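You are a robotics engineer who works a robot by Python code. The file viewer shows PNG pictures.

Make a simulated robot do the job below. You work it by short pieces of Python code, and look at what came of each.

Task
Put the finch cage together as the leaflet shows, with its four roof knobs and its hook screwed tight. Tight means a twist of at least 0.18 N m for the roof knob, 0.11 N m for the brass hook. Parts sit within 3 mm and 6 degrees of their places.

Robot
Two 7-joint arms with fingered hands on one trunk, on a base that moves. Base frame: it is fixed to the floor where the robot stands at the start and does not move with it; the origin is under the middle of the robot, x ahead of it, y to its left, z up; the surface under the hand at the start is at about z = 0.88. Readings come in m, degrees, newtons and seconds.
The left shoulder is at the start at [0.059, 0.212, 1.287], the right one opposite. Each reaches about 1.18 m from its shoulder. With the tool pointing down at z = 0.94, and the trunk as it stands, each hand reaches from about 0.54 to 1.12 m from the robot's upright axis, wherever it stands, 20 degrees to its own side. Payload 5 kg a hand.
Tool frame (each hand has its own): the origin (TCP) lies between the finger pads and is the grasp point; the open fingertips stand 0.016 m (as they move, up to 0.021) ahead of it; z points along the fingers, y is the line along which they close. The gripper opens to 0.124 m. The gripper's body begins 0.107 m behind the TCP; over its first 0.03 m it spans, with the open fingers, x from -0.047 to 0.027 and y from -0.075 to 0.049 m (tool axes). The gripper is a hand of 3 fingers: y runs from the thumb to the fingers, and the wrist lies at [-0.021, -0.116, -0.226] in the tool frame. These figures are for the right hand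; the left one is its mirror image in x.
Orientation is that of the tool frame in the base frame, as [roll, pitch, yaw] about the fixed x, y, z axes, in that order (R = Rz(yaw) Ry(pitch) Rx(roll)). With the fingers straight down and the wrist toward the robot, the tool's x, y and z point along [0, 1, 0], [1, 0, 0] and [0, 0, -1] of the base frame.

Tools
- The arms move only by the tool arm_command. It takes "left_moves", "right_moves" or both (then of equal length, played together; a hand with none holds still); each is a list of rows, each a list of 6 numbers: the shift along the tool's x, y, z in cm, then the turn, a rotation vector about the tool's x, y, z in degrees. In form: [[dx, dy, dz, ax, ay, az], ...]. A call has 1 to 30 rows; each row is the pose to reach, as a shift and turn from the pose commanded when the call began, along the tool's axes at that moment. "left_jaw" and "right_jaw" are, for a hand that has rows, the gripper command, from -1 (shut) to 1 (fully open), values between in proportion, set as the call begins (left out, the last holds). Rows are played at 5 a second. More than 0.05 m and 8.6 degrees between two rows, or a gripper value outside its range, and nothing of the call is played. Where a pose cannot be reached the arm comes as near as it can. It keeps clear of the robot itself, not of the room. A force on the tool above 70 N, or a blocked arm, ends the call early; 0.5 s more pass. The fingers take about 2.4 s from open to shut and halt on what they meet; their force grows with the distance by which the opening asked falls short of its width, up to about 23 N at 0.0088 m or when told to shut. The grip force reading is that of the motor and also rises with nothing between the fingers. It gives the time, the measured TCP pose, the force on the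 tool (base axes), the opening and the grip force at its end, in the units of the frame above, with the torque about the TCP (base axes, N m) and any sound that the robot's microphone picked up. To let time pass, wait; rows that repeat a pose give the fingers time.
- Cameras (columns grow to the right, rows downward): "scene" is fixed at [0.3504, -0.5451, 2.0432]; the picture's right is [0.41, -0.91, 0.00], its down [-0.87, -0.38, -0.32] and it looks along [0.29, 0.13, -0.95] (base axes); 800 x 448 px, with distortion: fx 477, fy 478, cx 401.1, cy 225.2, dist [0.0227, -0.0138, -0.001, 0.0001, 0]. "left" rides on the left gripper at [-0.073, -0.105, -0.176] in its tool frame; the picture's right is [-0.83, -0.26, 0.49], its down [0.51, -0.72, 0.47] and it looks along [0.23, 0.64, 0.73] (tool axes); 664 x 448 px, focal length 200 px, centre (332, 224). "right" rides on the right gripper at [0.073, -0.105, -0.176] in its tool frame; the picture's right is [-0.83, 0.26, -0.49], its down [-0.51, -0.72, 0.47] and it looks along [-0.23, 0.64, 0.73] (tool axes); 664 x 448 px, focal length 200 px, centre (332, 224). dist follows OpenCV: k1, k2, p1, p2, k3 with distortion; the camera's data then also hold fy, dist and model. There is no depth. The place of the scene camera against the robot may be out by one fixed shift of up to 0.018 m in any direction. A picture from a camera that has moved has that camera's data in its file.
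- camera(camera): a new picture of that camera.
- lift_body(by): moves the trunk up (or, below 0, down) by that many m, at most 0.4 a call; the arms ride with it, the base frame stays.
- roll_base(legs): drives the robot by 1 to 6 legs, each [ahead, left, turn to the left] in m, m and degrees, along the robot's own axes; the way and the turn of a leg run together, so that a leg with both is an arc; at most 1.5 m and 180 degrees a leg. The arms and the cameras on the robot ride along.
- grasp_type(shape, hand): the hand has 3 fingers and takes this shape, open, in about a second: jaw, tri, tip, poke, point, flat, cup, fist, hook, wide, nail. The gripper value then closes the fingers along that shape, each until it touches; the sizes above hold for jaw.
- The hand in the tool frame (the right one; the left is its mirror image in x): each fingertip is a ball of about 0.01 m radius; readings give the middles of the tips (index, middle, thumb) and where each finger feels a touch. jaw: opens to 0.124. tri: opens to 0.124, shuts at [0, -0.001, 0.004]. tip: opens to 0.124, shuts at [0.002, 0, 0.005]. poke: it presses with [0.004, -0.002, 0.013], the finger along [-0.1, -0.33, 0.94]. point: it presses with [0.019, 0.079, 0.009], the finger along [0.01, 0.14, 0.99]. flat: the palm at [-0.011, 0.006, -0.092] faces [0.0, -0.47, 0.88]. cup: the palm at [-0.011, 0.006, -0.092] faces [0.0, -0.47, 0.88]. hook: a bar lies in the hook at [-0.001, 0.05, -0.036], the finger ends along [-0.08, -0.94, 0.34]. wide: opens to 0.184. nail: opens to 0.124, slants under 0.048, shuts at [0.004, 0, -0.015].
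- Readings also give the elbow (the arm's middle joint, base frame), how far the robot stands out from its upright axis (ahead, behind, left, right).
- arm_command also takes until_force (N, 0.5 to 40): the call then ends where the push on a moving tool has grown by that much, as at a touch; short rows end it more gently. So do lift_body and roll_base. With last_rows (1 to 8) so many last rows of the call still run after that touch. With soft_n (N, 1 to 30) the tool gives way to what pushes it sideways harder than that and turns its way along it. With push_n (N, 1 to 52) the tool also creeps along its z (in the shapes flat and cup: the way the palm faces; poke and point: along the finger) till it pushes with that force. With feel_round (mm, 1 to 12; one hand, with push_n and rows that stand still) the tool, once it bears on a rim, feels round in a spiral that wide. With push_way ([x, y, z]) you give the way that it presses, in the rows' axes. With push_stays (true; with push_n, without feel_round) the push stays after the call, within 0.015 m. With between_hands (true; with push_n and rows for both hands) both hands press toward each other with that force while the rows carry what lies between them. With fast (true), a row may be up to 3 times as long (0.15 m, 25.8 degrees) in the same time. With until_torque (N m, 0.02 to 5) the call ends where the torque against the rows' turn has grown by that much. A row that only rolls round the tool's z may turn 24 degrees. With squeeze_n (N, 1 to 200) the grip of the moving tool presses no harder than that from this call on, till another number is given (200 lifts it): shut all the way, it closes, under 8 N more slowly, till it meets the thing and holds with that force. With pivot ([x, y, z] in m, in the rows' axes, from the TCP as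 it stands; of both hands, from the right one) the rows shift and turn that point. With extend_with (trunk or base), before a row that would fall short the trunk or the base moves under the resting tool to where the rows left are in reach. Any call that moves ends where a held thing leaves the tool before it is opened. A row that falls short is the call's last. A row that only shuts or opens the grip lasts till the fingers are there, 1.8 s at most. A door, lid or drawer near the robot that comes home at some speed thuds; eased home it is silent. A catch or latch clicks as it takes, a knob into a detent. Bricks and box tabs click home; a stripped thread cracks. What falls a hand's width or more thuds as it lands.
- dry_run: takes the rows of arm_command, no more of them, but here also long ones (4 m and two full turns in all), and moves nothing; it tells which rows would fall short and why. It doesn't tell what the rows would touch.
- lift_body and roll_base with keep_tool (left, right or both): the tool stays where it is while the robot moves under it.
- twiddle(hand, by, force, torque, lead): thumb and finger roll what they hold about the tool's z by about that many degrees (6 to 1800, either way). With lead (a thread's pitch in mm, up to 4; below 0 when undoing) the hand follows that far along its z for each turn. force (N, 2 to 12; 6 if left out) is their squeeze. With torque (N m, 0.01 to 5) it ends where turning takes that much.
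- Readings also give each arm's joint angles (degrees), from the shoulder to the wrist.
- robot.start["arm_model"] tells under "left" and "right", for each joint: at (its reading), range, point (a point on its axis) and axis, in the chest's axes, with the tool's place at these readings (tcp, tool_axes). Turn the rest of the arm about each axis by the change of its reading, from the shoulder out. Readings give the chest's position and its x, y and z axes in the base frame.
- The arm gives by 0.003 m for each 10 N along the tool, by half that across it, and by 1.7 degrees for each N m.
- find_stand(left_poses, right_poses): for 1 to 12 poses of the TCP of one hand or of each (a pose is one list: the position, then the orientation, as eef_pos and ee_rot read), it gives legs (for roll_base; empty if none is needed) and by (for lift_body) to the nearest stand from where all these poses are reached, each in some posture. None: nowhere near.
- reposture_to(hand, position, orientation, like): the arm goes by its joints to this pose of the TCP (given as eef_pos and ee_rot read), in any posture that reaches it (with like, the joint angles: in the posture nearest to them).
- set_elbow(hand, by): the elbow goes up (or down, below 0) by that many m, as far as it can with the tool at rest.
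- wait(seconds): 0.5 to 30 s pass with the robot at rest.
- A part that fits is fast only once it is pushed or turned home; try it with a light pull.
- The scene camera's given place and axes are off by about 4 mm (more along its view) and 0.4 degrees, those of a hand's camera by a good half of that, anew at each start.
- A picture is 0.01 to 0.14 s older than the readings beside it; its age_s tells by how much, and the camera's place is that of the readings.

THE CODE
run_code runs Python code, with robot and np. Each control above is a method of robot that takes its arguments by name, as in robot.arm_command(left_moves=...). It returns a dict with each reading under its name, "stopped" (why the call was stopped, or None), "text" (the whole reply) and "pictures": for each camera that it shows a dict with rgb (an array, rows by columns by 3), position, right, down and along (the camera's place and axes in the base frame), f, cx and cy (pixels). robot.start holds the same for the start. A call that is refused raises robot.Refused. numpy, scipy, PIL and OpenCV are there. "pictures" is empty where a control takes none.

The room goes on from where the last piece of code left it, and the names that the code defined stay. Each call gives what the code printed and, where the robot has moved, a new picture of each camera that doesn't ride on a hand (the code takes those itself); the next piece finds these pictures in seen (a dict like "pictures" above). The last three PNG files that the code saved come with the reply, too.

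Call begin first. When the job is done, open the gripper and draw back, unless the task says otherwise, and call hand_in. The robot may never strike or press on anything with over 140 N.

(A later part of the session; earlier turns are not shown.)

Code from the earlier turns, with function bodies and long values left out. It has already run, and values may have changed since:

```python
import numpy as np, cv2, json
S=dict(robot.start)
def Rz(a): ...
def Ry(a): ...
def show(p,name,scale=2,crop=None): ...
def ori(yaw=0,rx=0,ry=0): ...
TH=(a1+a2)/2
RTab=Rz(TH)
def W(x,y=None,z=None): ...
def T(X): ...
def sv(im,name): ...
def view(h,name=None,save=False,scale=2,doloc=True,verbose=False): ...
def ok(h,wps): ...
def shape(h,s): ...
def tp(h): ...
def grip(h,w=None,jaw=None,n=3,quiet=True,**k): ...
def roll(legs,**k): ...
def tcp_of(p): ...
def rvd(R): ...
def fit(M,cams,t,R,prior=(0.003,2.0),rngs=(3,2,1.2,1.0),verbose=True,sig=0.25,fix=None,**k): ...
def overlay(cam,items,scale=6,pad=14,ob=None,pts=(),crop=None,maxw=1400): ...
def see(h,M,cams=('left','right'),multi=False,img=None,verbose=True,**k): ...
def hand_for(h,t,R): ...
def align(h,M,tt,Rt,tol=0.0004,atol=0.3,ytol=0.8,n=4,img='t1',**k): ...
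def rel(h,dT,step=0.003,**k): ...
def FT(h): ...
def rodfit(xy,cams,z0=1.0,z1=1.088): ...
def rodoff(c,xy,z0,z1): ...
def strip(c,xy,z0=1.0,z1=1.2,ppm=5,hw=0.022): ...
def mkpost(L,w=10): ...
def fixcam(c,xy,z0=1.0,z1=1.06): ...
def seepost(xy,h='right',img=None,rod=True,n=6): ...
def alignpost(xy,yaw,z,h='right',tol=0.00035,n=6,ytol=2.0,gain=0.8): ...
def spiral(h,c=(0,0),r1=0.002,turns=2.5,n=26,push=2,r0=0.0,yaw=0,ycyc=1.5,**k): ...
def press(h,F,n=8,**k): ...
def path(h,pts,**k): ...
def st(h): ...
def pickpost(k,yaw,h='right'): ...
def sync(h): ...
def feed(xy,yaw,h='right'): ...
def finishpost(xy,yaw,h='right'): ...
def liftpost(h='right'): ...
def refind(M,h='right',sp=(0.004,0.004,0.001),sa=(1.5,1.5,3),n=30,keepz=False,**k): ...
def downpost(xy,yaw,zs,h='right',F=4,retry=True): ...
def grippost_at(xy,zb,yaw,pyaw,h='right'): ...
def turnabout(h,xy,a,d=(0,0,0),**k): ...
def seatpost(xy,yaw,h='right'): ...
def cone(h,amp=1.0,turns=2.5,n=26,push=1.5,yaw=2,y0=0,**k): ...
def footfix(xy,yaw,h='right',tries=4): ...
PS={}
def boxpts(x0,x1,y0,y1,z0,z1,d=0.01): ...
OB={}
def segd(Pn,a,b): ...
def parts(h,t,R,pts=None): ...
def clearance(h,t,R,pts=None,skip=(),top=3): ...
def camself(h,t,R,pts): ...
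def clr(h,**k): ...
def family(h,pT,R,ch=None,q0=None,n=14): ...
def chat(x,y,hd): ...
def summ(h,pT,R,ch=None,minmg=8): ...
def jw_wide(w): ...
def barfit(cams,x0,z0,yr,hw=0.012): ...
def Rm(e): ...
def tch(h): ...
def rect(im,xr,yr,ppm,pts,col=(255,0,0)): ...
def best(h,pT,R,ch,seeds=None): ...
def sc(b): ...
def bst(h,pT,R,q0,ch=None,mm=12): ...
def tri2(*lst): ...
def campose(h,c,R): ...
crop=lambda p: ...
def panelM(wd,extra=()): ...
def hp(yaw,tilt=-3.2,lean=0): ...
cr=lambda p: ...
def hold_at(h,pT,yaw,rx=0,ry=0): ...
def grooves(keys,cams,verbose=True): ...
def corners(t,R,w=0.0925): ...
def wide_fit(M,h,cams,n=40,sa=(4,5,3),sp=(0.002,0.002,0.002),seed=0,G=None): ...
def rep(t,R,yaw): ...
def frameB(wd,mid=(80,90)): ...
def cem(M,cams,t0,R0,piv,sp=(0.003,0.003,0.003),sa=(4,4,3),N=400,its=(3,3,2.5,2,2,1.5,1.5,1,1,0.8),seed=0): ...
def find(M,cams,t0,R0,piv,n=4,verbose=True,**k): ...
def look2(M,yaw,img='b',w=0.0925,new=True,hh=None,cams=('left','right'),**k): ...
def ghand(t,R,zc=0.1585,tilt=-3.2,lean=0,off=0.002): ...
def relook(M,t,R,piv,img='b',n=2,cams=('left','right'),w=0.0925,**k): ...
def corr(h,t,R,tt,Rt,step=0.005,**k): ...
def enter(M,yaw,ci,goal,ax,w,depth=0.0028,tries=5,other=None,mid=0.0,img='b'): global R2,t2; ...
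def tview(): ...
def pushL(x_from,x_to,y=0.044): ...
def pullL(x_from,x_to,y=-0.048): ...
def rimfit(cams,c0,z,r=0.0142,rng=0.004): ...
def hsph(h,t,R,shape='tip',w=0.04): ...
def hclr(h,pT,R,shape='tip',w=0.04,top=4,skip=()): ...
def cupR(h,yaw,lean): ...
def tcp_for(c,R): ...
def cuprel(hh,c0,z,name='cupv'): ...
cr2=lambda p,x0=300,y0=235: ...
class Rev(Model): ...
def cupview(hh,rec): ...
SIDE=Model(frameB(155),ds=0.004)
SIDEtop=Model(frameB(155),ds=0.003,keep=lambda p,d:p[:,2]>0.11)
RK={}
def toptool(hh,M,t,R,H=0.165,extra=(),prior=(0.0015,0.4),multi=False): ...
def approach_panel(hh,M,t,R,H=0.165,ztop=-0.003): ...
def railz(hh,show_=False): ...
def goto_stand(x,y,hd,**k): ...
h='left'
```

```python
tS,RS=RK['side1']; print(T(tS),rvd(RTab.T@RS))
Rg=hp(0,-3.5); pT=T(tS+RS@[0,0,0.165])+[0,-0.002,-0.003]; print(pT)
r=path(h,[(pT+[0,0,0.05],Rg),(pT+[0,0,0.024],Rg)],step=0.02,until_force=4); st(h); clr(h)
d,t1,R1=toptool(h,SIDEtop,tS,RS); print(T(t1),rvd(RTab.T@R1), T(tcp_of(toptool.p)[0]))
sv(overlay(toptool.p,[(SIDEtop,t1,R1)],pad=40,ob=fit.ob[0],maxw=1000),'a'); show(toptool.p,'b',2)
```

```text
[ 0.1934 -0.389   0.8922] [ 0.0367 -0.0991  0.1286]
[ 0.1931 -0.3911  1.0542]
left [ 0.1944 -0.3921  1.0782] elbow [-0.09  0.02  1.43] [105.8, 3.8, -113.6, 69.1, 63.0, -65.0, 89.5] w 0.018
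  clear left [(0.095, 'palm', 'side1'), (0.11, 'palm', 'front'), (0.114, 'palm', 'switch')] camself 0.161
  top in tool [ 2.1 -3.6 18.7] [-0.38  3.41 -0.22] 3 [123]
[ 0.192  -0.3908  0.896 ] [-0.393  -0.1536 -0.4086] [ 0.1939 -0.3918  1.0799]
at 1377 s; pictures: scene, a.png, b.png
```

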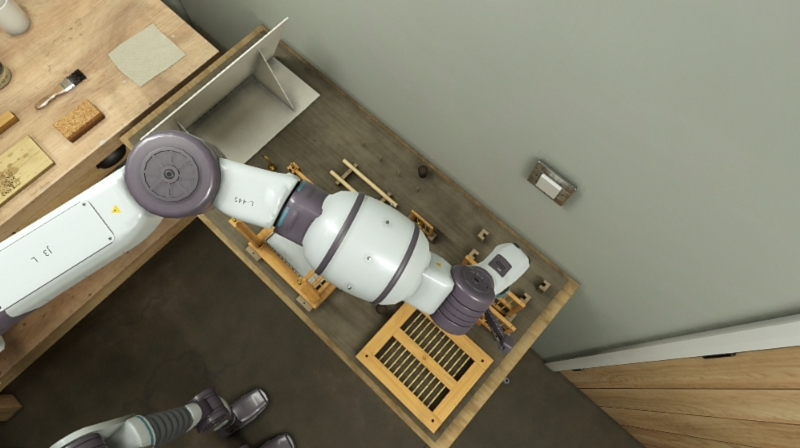

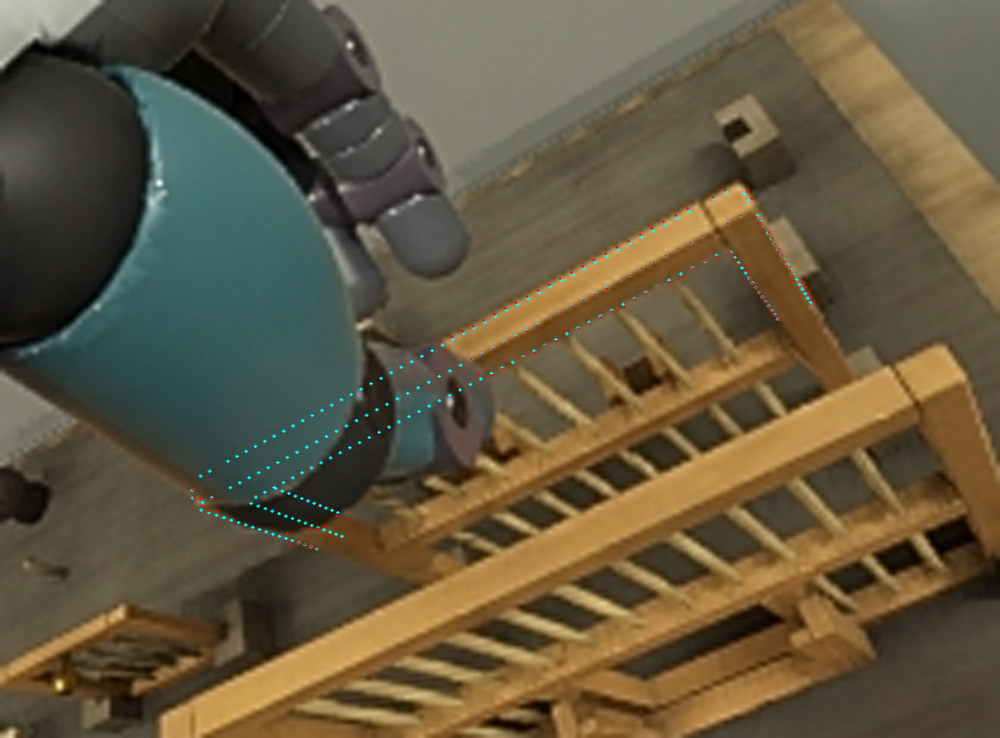

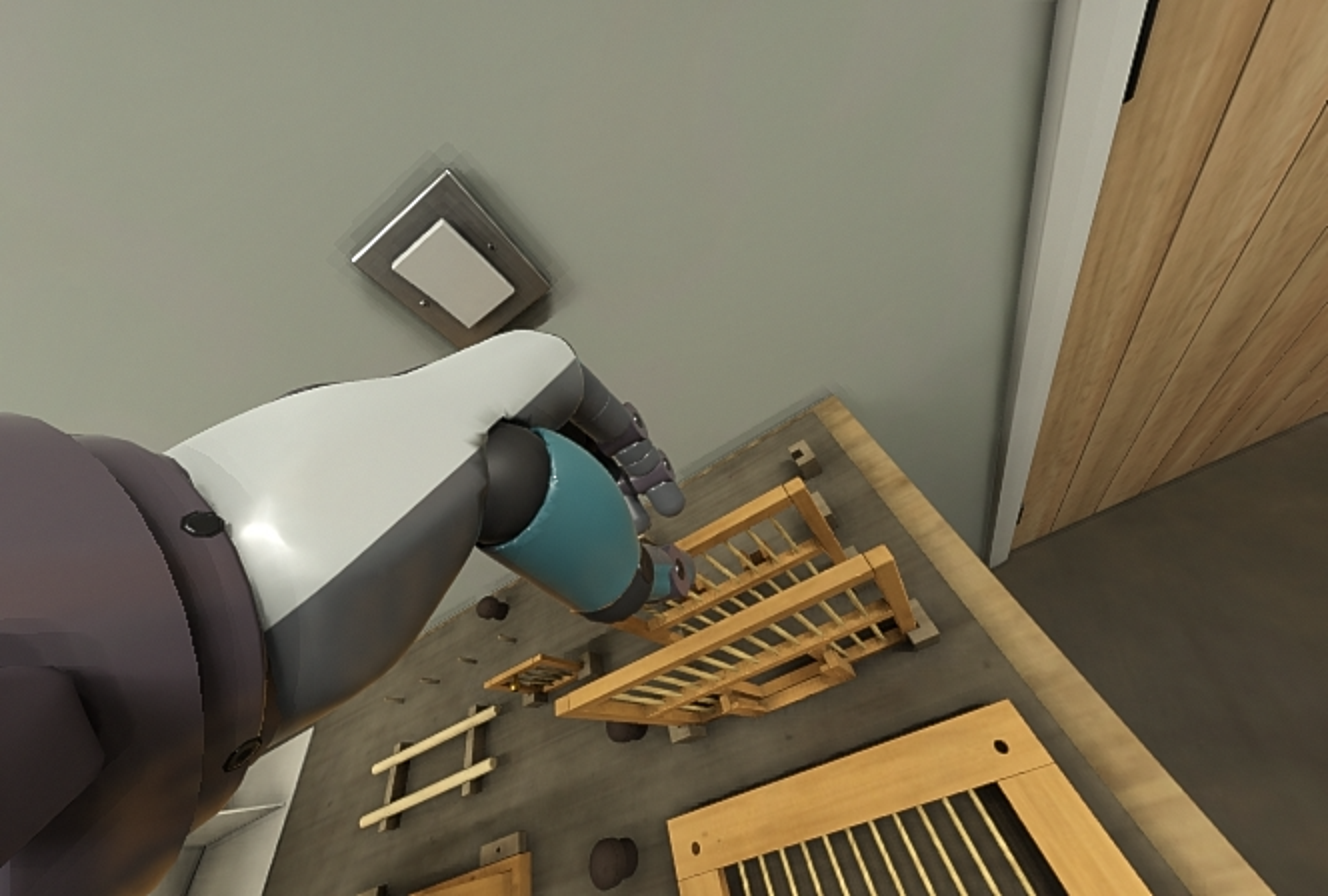

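```python
r=rel(h,(-0.0016,0.0006,1.0540-tp(h)[2]),step=0.003,until_force=2.5,hold=3,quiet=True); st(h)
d,t1,R1=toptool(h,SIDEtop,tS,RS)
print(S['left_wrist_force'], tch(h) if True else '')
if not r['stopped']:
    grip(h,jaw=-1,n=5,squeeze_n=13); st(h); print(tch(h),S['left_grip_force'],S['left_wrist_force'],railz(h))
show(view(h),'b',2)
```

```text
left [ 0.1908 -0.3926  1.0544] elbow [-0.09  0.02  1.41] [104.0, 3.7, -114.0, 69.1, 61.1, -64.4, 90.7] w 0.018
  top in tool [ 1.4  0.8 -4.7] [-0.75  3.26 -0.19] 3 [125]
  w 0.018 F 0.2 tips [[-0.0087, 0.0177, 0.0049], [0.016, 0.0175, 0.0045], [-0.0006, -0.02, 0.0042]] touch None force [-0.13, -0.02, -0.44] [0.02, -0.01, 0.02]
[0.6, 0.5, 0.4] None
left [ 0.1909 -0.3927  1.0545] elbow [-0.09  0.02  1.41] [104.0, 3.7, -114.0, 69.0, 61.1, -64.4, 90.7] w 0.005
  w 0.005 F 13.0 tips [[-0.0079, 0.0114, 0.0037], [0.016, 0.0116, 0.0041], [-0.001, -0.0124, 0.003]] touch [[-0.008, 0.0036, 0.0036], [0.0164, 0.0045, 0.0041], [-0.0003, -0.0041, 0.004]] force [0.11, -0.06, 0.29] [0.04, -0.04, -0.02]
None 13.0 [-0.3, -0.4, 0.0] -0.0078
at 1382 s; pictures: scene, b.png
```

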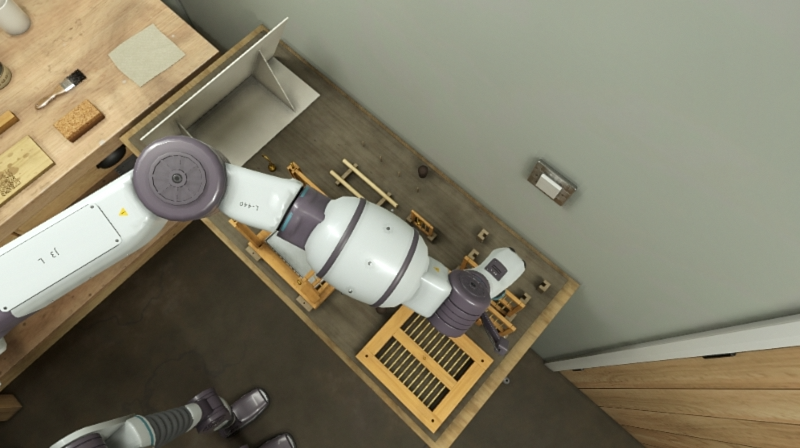

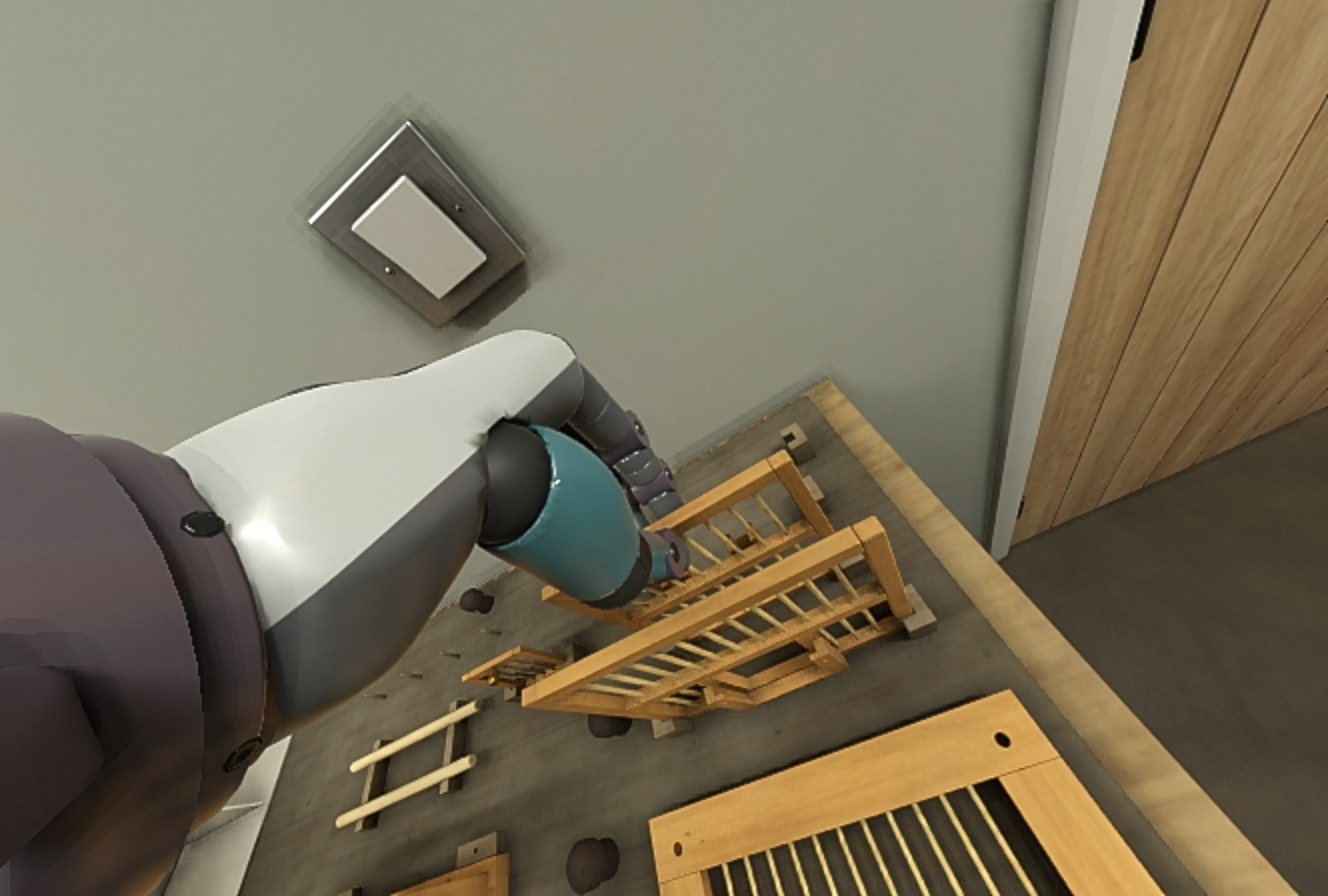

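```python
for dz in (0.006,0.008,0.01,0.016):
    r=rel(h,(0,0,dz),step=0.002,hold=2,quiet=True,until_force=4); print(tp(h),railz(h),S['left_gripper_width'],S['left_wrist_force'])
    if r['stopped']: break
tch(h)
d,t1,R1=toptool(h,SIDE,tS+[0,0,tp(h)[2]-1.0545],RS)
sv(overlay(toptool.p,[(SIDE,t1,R1)],pad=40,ob=fit.ob[0],maxw=1000),'a')
```

```text
[ 0.1927 -0.3918  1.0601] -0.0062 0.005 [0.5, 0.5, 0.0]
[ 0.1914 -0.3915  1.0693] -0.0078 0.0049 [-1.0, 0.6, 0.1]
[ 0.1933 -0.3915  1.0781] -0.0066 0.0049 [0.1, -0.1, 0.2]
[ 0.1904 -0.3908  1.0957] -0.0076 0.0054 [-0.1, 1.1, -0.8]
  w 0.0054 F 12.3 tips [[-0.0079, 0.0114, 0.0037], [0.016, 0.0116, 0.0041], [0.001, -0.0124, 0.0029]] touch [[-0.0079, 0.0029, 0.0039], [0.017, 0.0039, 0.0043], [0.0012, -0.0044, 0.004]] force [-0.78, 0.52, -0.82] [0.04, 0.01, 0.03]
  top in tool [ 0.3 -0.7 -5.5] [-0.45  2.92  0.64] 3 [431]
at 1388 s; pictures: scene, a.png
```

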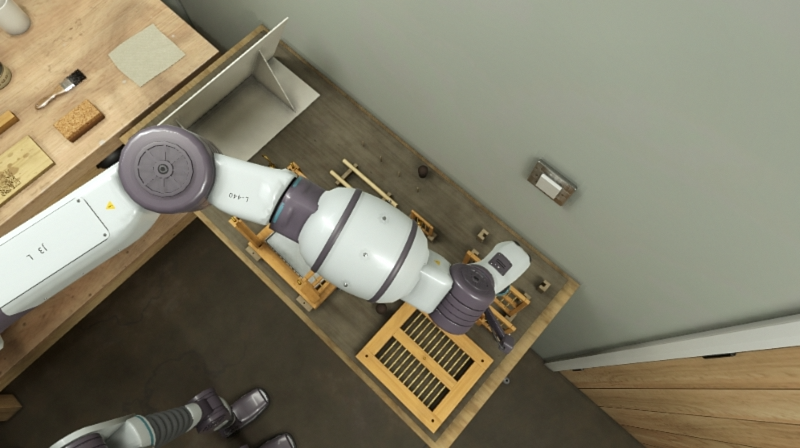

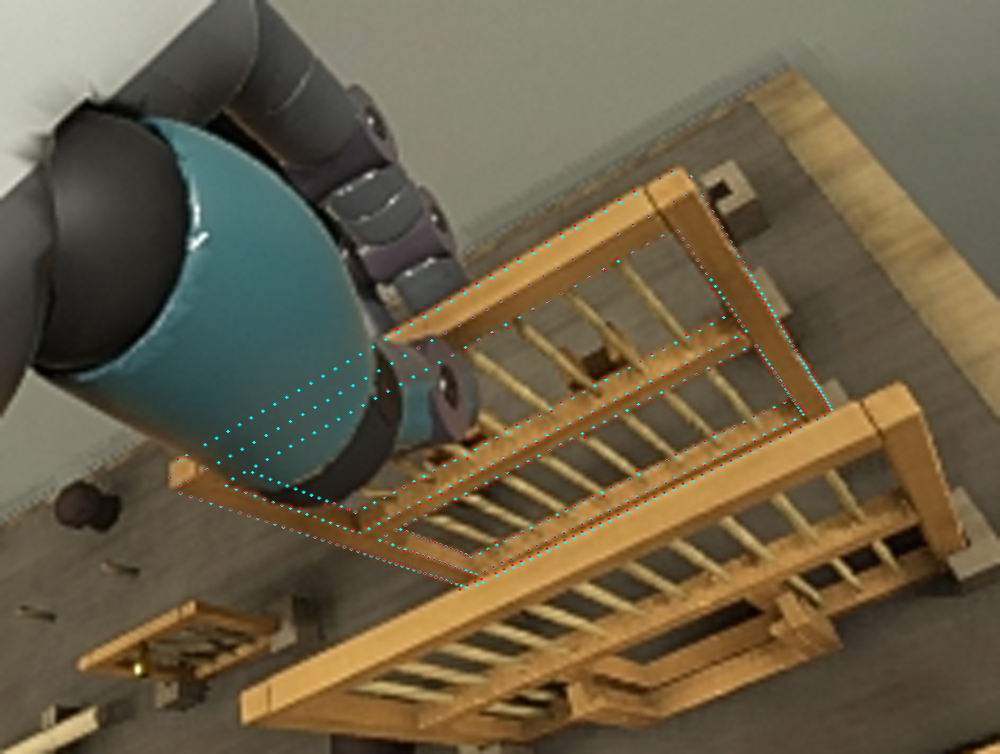

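```python
OB.pop('side1',None)
r=path(h,[([0.19,-0.391,1.19],Rg),([0.175,-0.385,1.285],Rg)],step=0.012); st(h); print(railz(h)); clr(h)
r=path(h,[([0.08,-0.15,1.29],hp(-40,-3.5))],step=0.015,astep=3); st(h); print(railz(h)); clr(h); tch(h)
```

```text
left [ 0.1753 -0.3853  1.2862] elbow [-0.11  0.05  1.53] [118.3, 6.5, -105.7, 72.1, 73.2, -74.8, 80.9] w 0.0045
-0.0078
  clear left [(np.float64(0.15), 'palm', 'wall'), (0.196, 'palm', 'switch'), (np.float64(0.246), 'wrist', 'wall')] camself 0.158
left [ 0.0783 -0.1515  1.2892] elbow [-0.16  0.36  1.51] [121.5, 45.3, -103.3, 109.0, 80.9, -55.4, 41.9] w 0.0038
-0.007
  clear left [(np.float64(0.246), 'palm', 'wall'), (0.264, 'elbow', 'leaflet'), (0.271, 'palm', 'postFR')] camself 0.134
  w 0.0038 F 13.1 tips [[-0.008, 0.0112, 0.0054], [0.016, 0.0116, 0.0041], [0.0002, -0.0119, 0.0028]] touch [[-0.0071, 0.0053, 0.0053], [0.0144, 0.0037, 0.0042], [0.0003, -0.0035, 0.004]] force [-0.09, -0.1, -0.51] [0.04, -0.03, 0.0]
at 1397 s; pictures: scene
```

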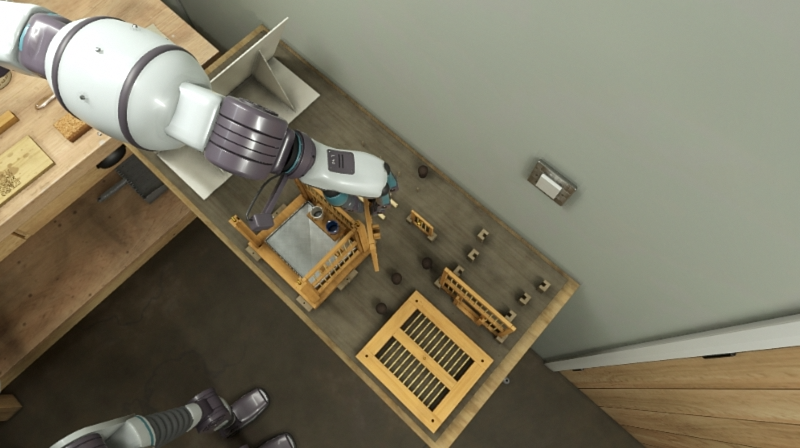

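```python
r=path(h,[([0.0,0.1,1.28],hp(-90,-3.5))],step=0.015,astep=3); st(h); print(railz(h)); clr(h); tch(h)
shape('right','tip'); grip('right',0.01,n=3)
pc=campose('right',[-0.23,0.1,1.23],ori(-20)); print(pc, summ('right',pc,ori(-20)))
r=path('right',[([-0.22,-0.3,1.2],ori(-10)),([-0.2,-0.08,1.1],ori(-20))]); st('right'); clr('right')
```

```text
left [-0.0012  0.0995  1.2805] elbow [-0.3   0.52  1.42] [112.6, 72.7, -92.3, 107.6, 125.6, -69.9, -44.9] w 0.0055
-0.0068
  clear left [(0.229, 'fore', 'leaflet'), (0.246, 'fore2', 'leaflet'), (0.268, 'palm', 'postFL')] camself 0.022
  w 0.0055 F 12.9 tips [[-0.009, 0.0107, 0.0034], [0.016, 0.0116, 0.0041], [0.0002, -0.0119, 0.0028]] touch [[-0.0089, 0.0036, 0.0045], [0.0162, 0.0038, 0.0038], [0.0002, -0.0039, 0.0033]] force [-0.02, 0.67, -0.15] [0.01, 0.0, -0.01]
[-0.1563 -0.0045  1.054 ] elbow z 1.37..1.61 best (1.45, 19, 4, (0.08, 'palm', 'postNR'), 0.15)
right hand would fall short: row 3, 4, 5, 6, 7 (row 3: joint 4 at its end (1 is at the shoulder); short by 0.047 m and 1.0 degrees; another posture of the arm reaches the last pose; with extend_with the robot looks for a place from which the rows are in reach)
right fingertips at the last pose, as now bent (base frame): [[0.348, -0.219, 1.096], [0.324, -0.22, 1.158], [0.323, -0.203, 1.098]]
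Traceback (most recent call last):
  File "code212", line 4, in <module>
    r=path('right',[([-0.22,-0.3,1.2],ori(-10)),([-0.2,-0.08,1.1],ori(-20))]); st('right'); clr('right')
  File "code56", line 4, in path
    if not ok(h,w): raise RuntimeError('unreachable')
                    ^^^^^^^^^^^^^^^^^^^^^^^^^^^^^^^^^
RuntimeError: unreachable
at 1405 s; pictures: scene
```

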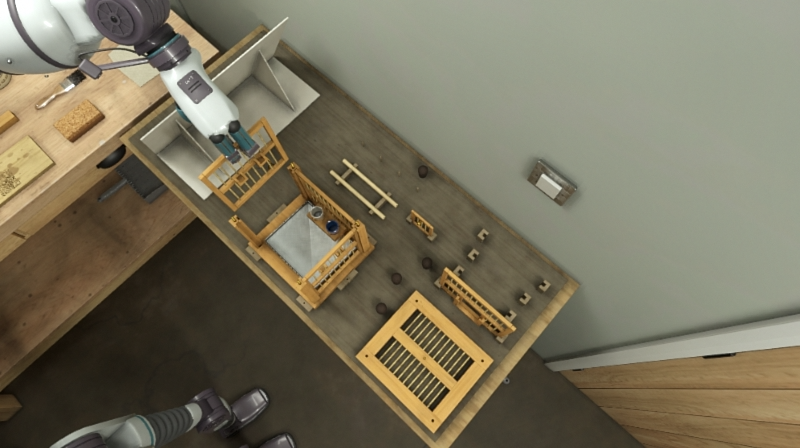

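```python
wp=[([-0.08,-0.4,1.22],ori(10)),([-0.13,-0.2,1.19],ori(0)),([-0.16,-0.02,1.15],ori(-20))]
print(ok('right',[(W(p),R) for p,R in wp]))
r=path('right',wp); st('right'); clr('right')
print(hclr('right',pc,ori(-20),'tip',0.01))
```

```text
True
right [-0.1591 -0.0194  1.1502] elbow [-0.2  -0.43  1.49] [113.0, 8.5, -101.1, 127.5, 67.2, -96.3, 127.5] w 0.012
  clear right [(0.145, 'palm', 'postNR'), (0.169, 'palm', 'sideR'), (0.181, 'palm', 'postNL')] camself 0.15
[(0.0579, 'middle', 'NR'), (0.065, 'middle', 'rodNR'), (0.0725, 'index', 'NR'), (0.0728, 'middle', 'sideR')]
at 1410 s; pictures: scene
```

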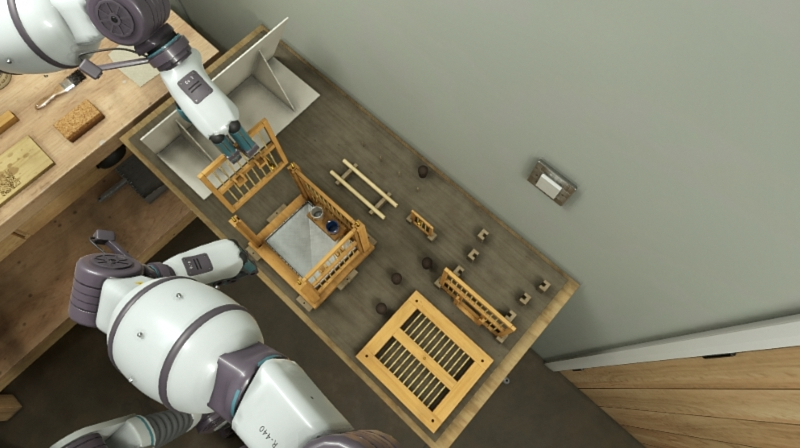

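```python
r=path('right',[(pc+[0.005,0,0],ori(-20))],step=0.02); st('right'); clr('right')
h='left'
t2,R2=look2(SIDE,-90,w=0.0775,n=3)
show(see.ps['right'],'a',2)
```

```text
right [-0.1511 -0.0034  1.0559] elbow [-0.18 -0.39  1.43] [106.4, 4.3, -109.1, 123.8, 58.1, -93.6, 131.2] w 0.012
  clear right [(0.08, 'palm', 'postNR'), (0.097, 'palm', 'sideR'), (0.107, 'palm', 'postNL')] camself 0.15
  scores [297, 297, 297, 297]  fit n [435, 70] med 0.16 d [ 0. -0. -0.] [-0.  0.  0.] sd [0.04 0.1  0.13] [0.05 0.04 0.03]
  obj [-0.0019  0.0965  1.1208] rot [-1.26  0.48  0.38] inhand [-0.0008 -0.0078  0.1589] [-0.36  2.33  0.53]
  corners [array([  75.6,   97. , 1120.1]), array([ -79.4,   96. , 1121.4])]
at 1412 s; pictures: scene, b.png, a.png
```

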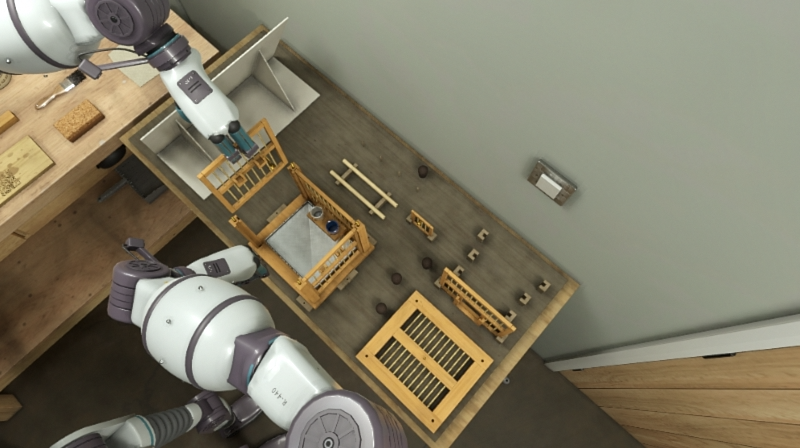

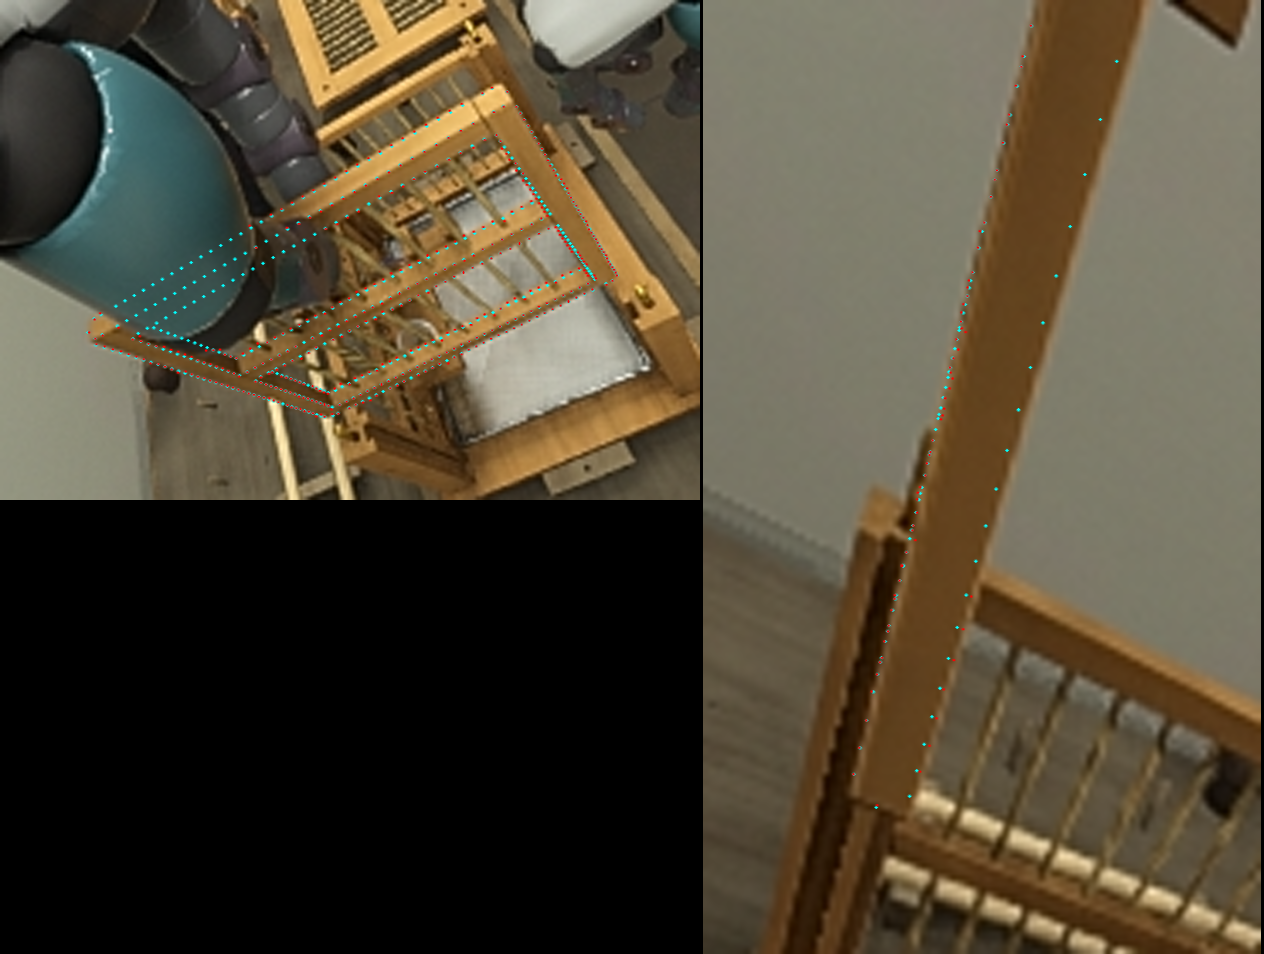

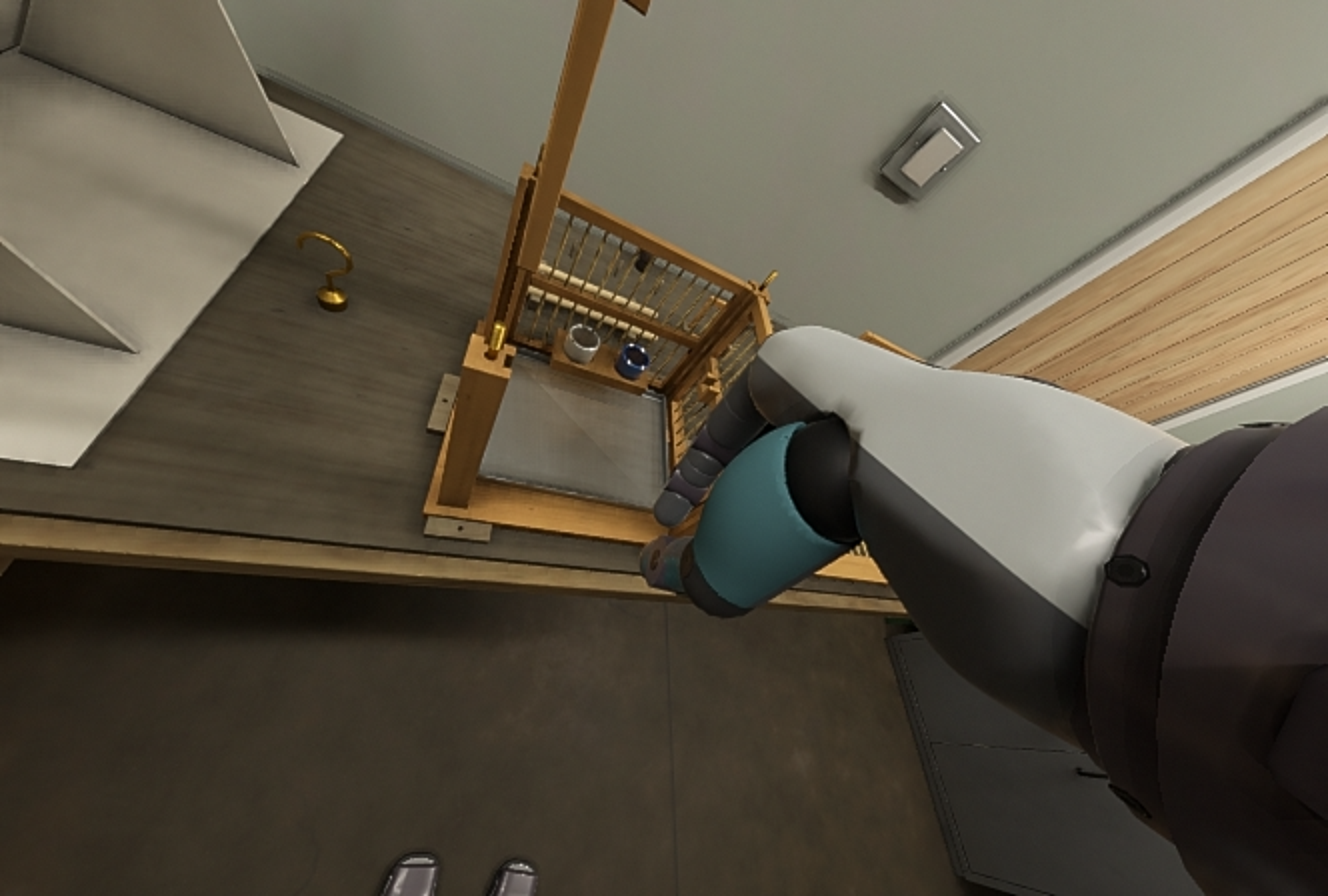

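```python
Rt=RTab@Ry(1.3)@Rz(-90)
r=corr(h,t2,R2,W(0,0.1,1.104),Rt,until_force=2.5)
t2,R2=look2(SIDE,-90,w=0.0775,n=1,sa=(0.7,)*3,sp=(0.001,)*3)
try: print(grooves(['NL','FL'],list(see.ps.values())))
except Exception as e: print(e)
clr('left')
```

```text
  scores [283, 283]  fit n [431, 97] med 0.18 d [0. 0. 0.] [ 0.01 -0.   -0.  ] sd [0.04 0.16 0.12] [0.07 0.03 0.03]
  obj [0.0026 0.0999 1.1025] rot [0.01 0.74 0.66] inhand [ 0.0002 -0.0072  0.1605] [-0.04  2.39  0.74]
  corners [array([  80.1,  100.7, 1101.5]), array([ -74.9,   99. , 1103.4])]
'NL'
  clear left [(0.221, 'fore', 'leaflet'), (0.238, 'fore2', 'leaflet'), (0.25, 'palm', 'postFL')] camself 0.021
at 1414 s; pictures: scene, b.png
```

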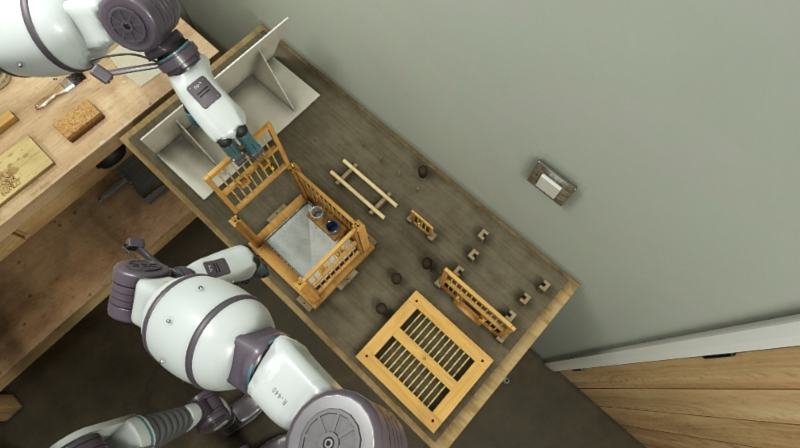

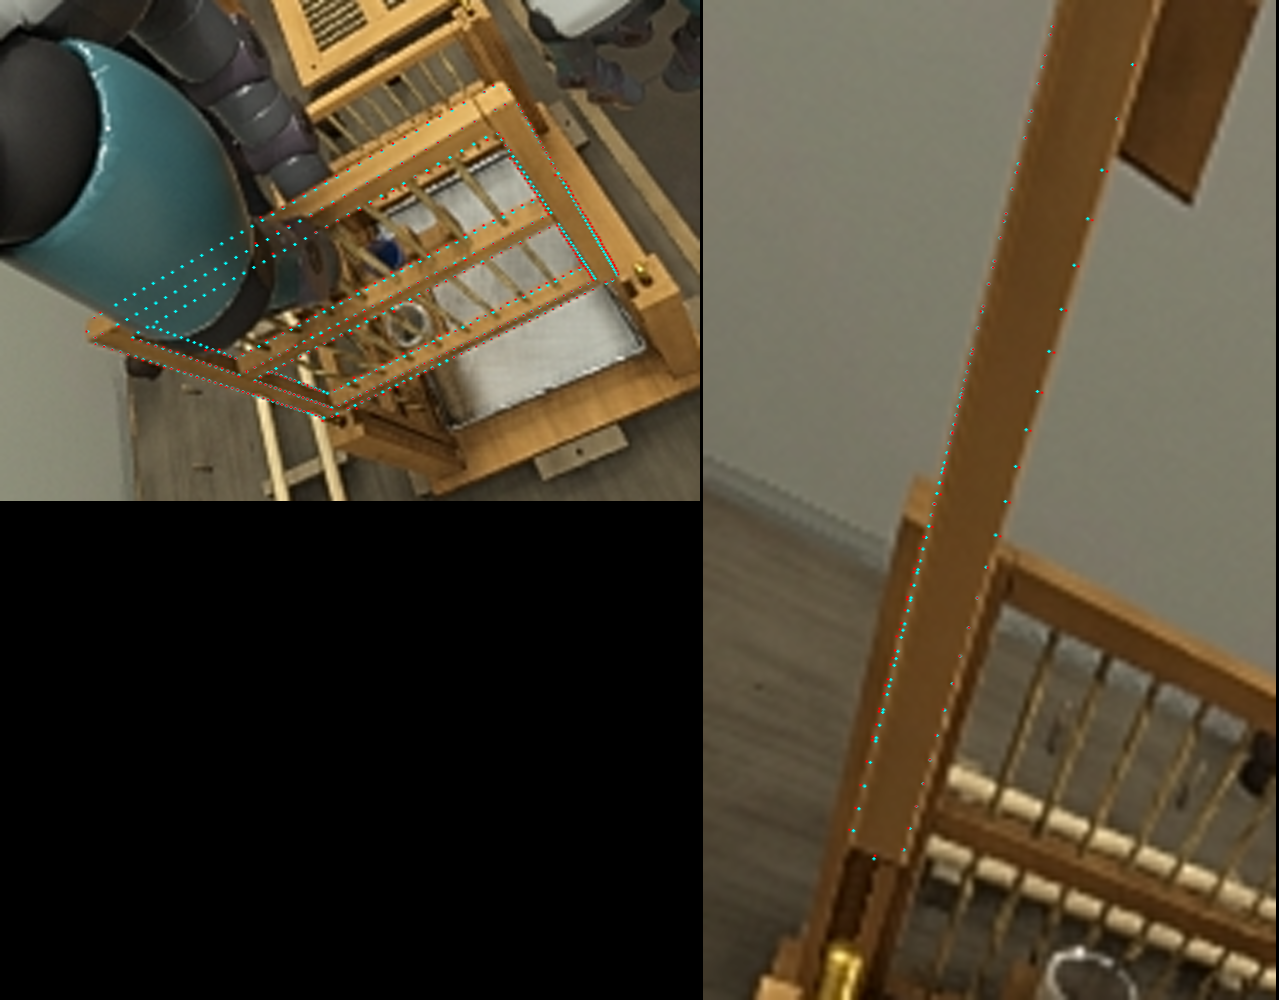

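```python
print(list(PS)); g=grooves([(-0.085,0.1),(0.085,0.1)],list(see.ps.values()))
r=corr(h,t2,R2,W(0,0.1,1.102),Rt,until_force=2.5)
t2,R2=look2(SIDE,-90,w=0.0775,n=1,sa=(0.7,)*3,sp=(0.001,)*3,img=None)
r=corr(h,t2,R2,W(-0.0003,0.1,1.0785),Rt,until_force=2.5)
t2,R2=look2(SIDE,-90,w=0.0775,n=1,sa=(0.7,)*3,sp=(0.001,)*3)
g=grooves([(-0.085,0.1),(0.085,0.1)],list(see.ps.values())); clr('left')
```

```text
[(-0.085, 0.1), (-0.085, -0.1), (0.085, -0.1), (0.085, 0.1)]
  post (-0.085, 0.1) top [  -0.6   -0.1 1073.2] yaw -0.43 [319, 236]
  post (0.085, 0.1) top [  -1.2   -0.  1073.6] yaw -1.51 [445, 389]
  scores [279, 278]  fit n [427, 48] med 0.14 d [ 0.  0. -0.] [0.01 0.   0.  ] sd [0.05 0.09 0.14] [0.06 0.03 0.03]
  obj [-0.0017  0.1     1.1018] rot [-0.17  1.63 -0.08] inhand [-0.0003 -0.0073  0.16  ] [-0.09  2.33  0.78]
  corners [array([  75.8,   99.8, 1099.6]), array([ -79.1,  100.1, 1104. ])]
  scores [282, 282]  fit n [432, 64] med 0.17 d [-0.1 -0.1  0.3] [-0.04  0.07 -0.02] sd [0.06 0.1  0.15] [0.06 0.04 0.03]
  obj [-0.001  0.1    1.079] rot [ 0.27  1.48 -0.03] inhand [-0.0006 -0.0074  0.1601] [-0.29  2.44  0.84]
  corners [array([  76.5,   99.9, 1077. ]), array([ -78.5,  100. , 1081. ])]
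  post (-0.085, 0.1) top [  -1.1    0.  1073.7] yaw -0.8 [426, 233]
  post (0.085, 0.1) top [  -1.3   -0.1 1073.7] yaw -0.74 [421, 304]
  clear left [(0.205, 'fore', 'leaflet'), (0.223, 'fore2', 'leaflet'), (0.227, 'palm', 'postFL')] camself 0.021
at 1416 s; pictures: scene, b.png
```

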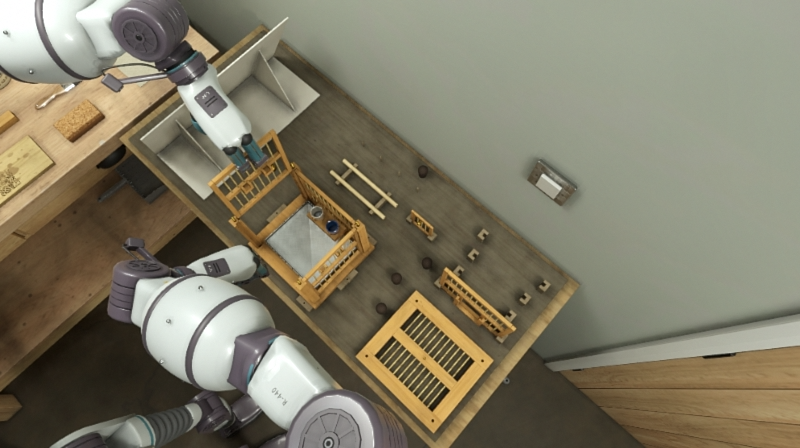

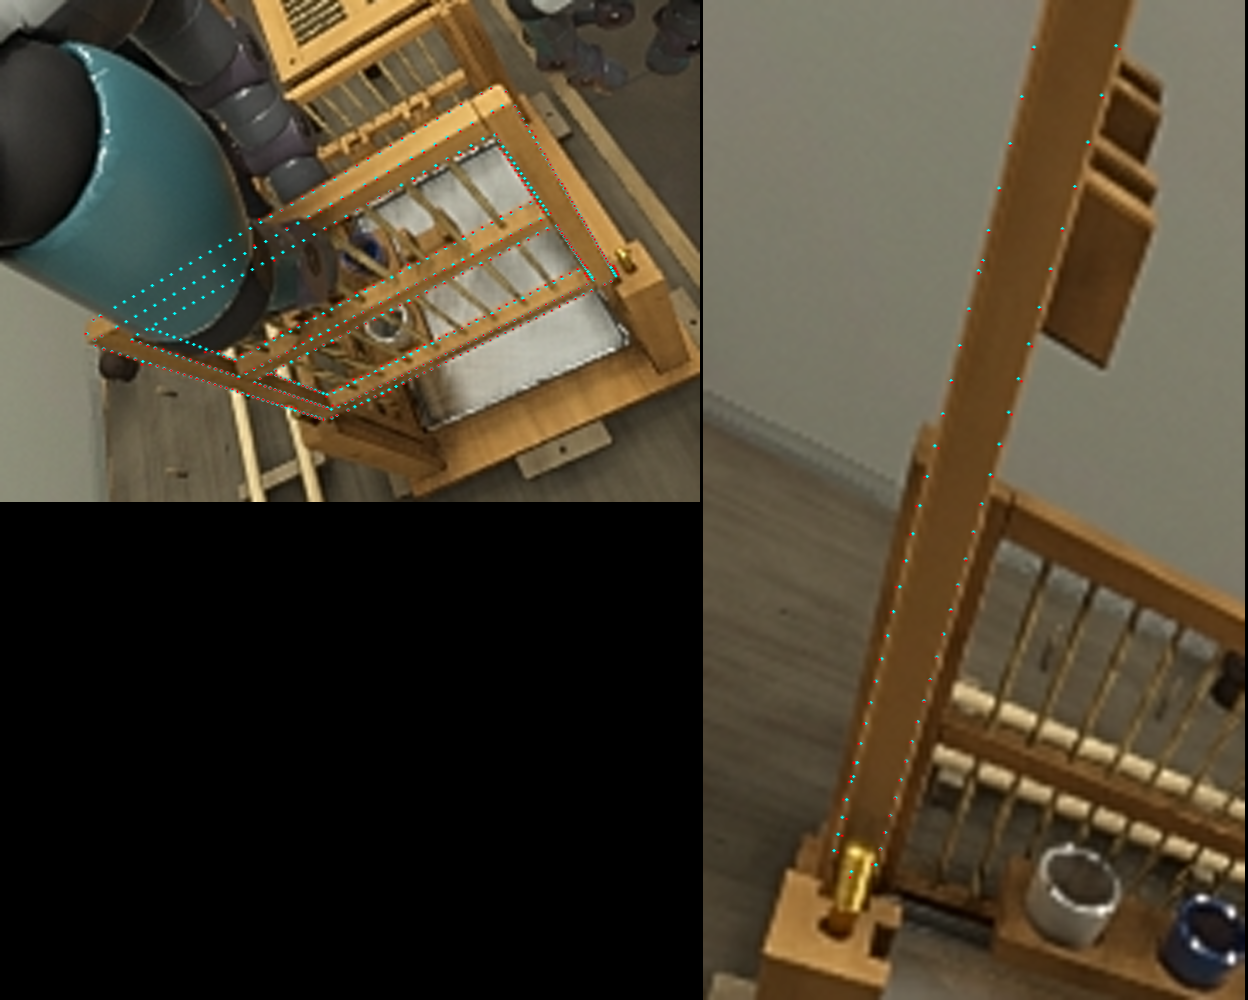

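```python
a=enter(SIDE,-90,0,0.1000,1,0.0775,mid=-0.001,tries=2); print(a)
if a: print(enter(SIDE,-90,1,0.1000,1,0.0775,other=True,depth=0.004,tries=2))
```

```text
corners [array([  76.5,   99.9, 1077. ]), array([ -78.5,  100. , 1081. ])]
  scores [264, 264]  fit n [432, 67] med 0.16 d [-0.  0.  0.] [-0.    0.02 -0.02] sd [0.06 0.13 0.12] [0.07 0.03 0.03]
  obj [-0.0006  0.1001  1.0717] rot [0.33 1.38 0.04] inhand [-0.0004 -0.0076  0.1606] [-0.14  2.54  0.93]
  corners [array([  76.9,  100.2, 1069.9]), array([ -78.1,  100.1, 1073.5])]
  F [0.03, -0.15, -0.32] [0.5, 0.1, 0.1]
  corners [array([  76.9,  100.2, 1069.9]), array([ -78.1,  100.1, 1073.5])]
in
True
  corners [array([  76.9,  100.2, 1069.9]), array([ -78.1,  100.1, 1073.5])]
t=1420.6 stop=stopped in row 7 (left hand): the force on the tool changed by as much as was asked; the commanded pose now lies on the row's line, as far along as the tool got pos=[0.5836, -0.1075, 1.2323] rot=[177.9, 1.4, -19.4] F=[-0.6, -0.2, -0.3] T=[0.03, 0.01, 0.01] w=0.0034 gf=12.6
   > left_touch: [[-0.0084, 0.0042, 0.0049], [0.0153, 0.0041, 0.0044], [-0.0001, -0.0045, 0.0038]]
   > left joints allow a turn about the tool's z of: [140.0, -210.0]
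   > stopped in row 7 (left hand): the force on the tool changed by as much as was asked; the commanded pose now lies on the row's line, as far along as the tool got
   err [-0.5 -1.3  3.2] [ 0.11  0.34 -0.  ]
  scores [279, 277]  fit n [436, 63] med 0.17 d [-0.  0.  0.] [-0.    0.01 -0.01] sd [0.06 0.11 0.12] [0.07 0.03 0.03]
  obj [-0.0019  0.1017  1.071 ] rot [ 0.95  1.83 -0.31] inhand [-0.0016 -0.0093  0.161 ] [-0.56  3.17  0.61]
  corners [array([  75.6,  101.3, 1068.5]), array([ -79.4,  102.2, 1073.5])]
  F None [-0.6, -0.2, -0.3]
  corners [array([  75.6,  101.3, 1068.5]), array([ -79.4,  102.2, 1073.5])]
  scores [296, 301]  fit n [432, 147] med 0.23 d [-0.1 -0.1  0.2] [-0.02  0.03  0.01] sd [0.06 0.12 0.13] [0.06 0.03 0.03]
  obj [0.0001 0.101  1.0693] rot [1.41 1.17 0.18] inhand [ 0.0004 -0.0103  0.1603] [0.09 3.58 0.54]
  corners [array([  77.6,  101.2, 1067.7]), array([ -77.4,  100.8, 1070.9])]
  F [0.25, 0.18, -0.85] [-0.1, 0.0, -0.8]
  corners [array([  77.6,  101.2, 1067.7]), array([ -77.4,  100.8, 1070.9])]
True
at 1423 s; pictures: scene, b.png
```

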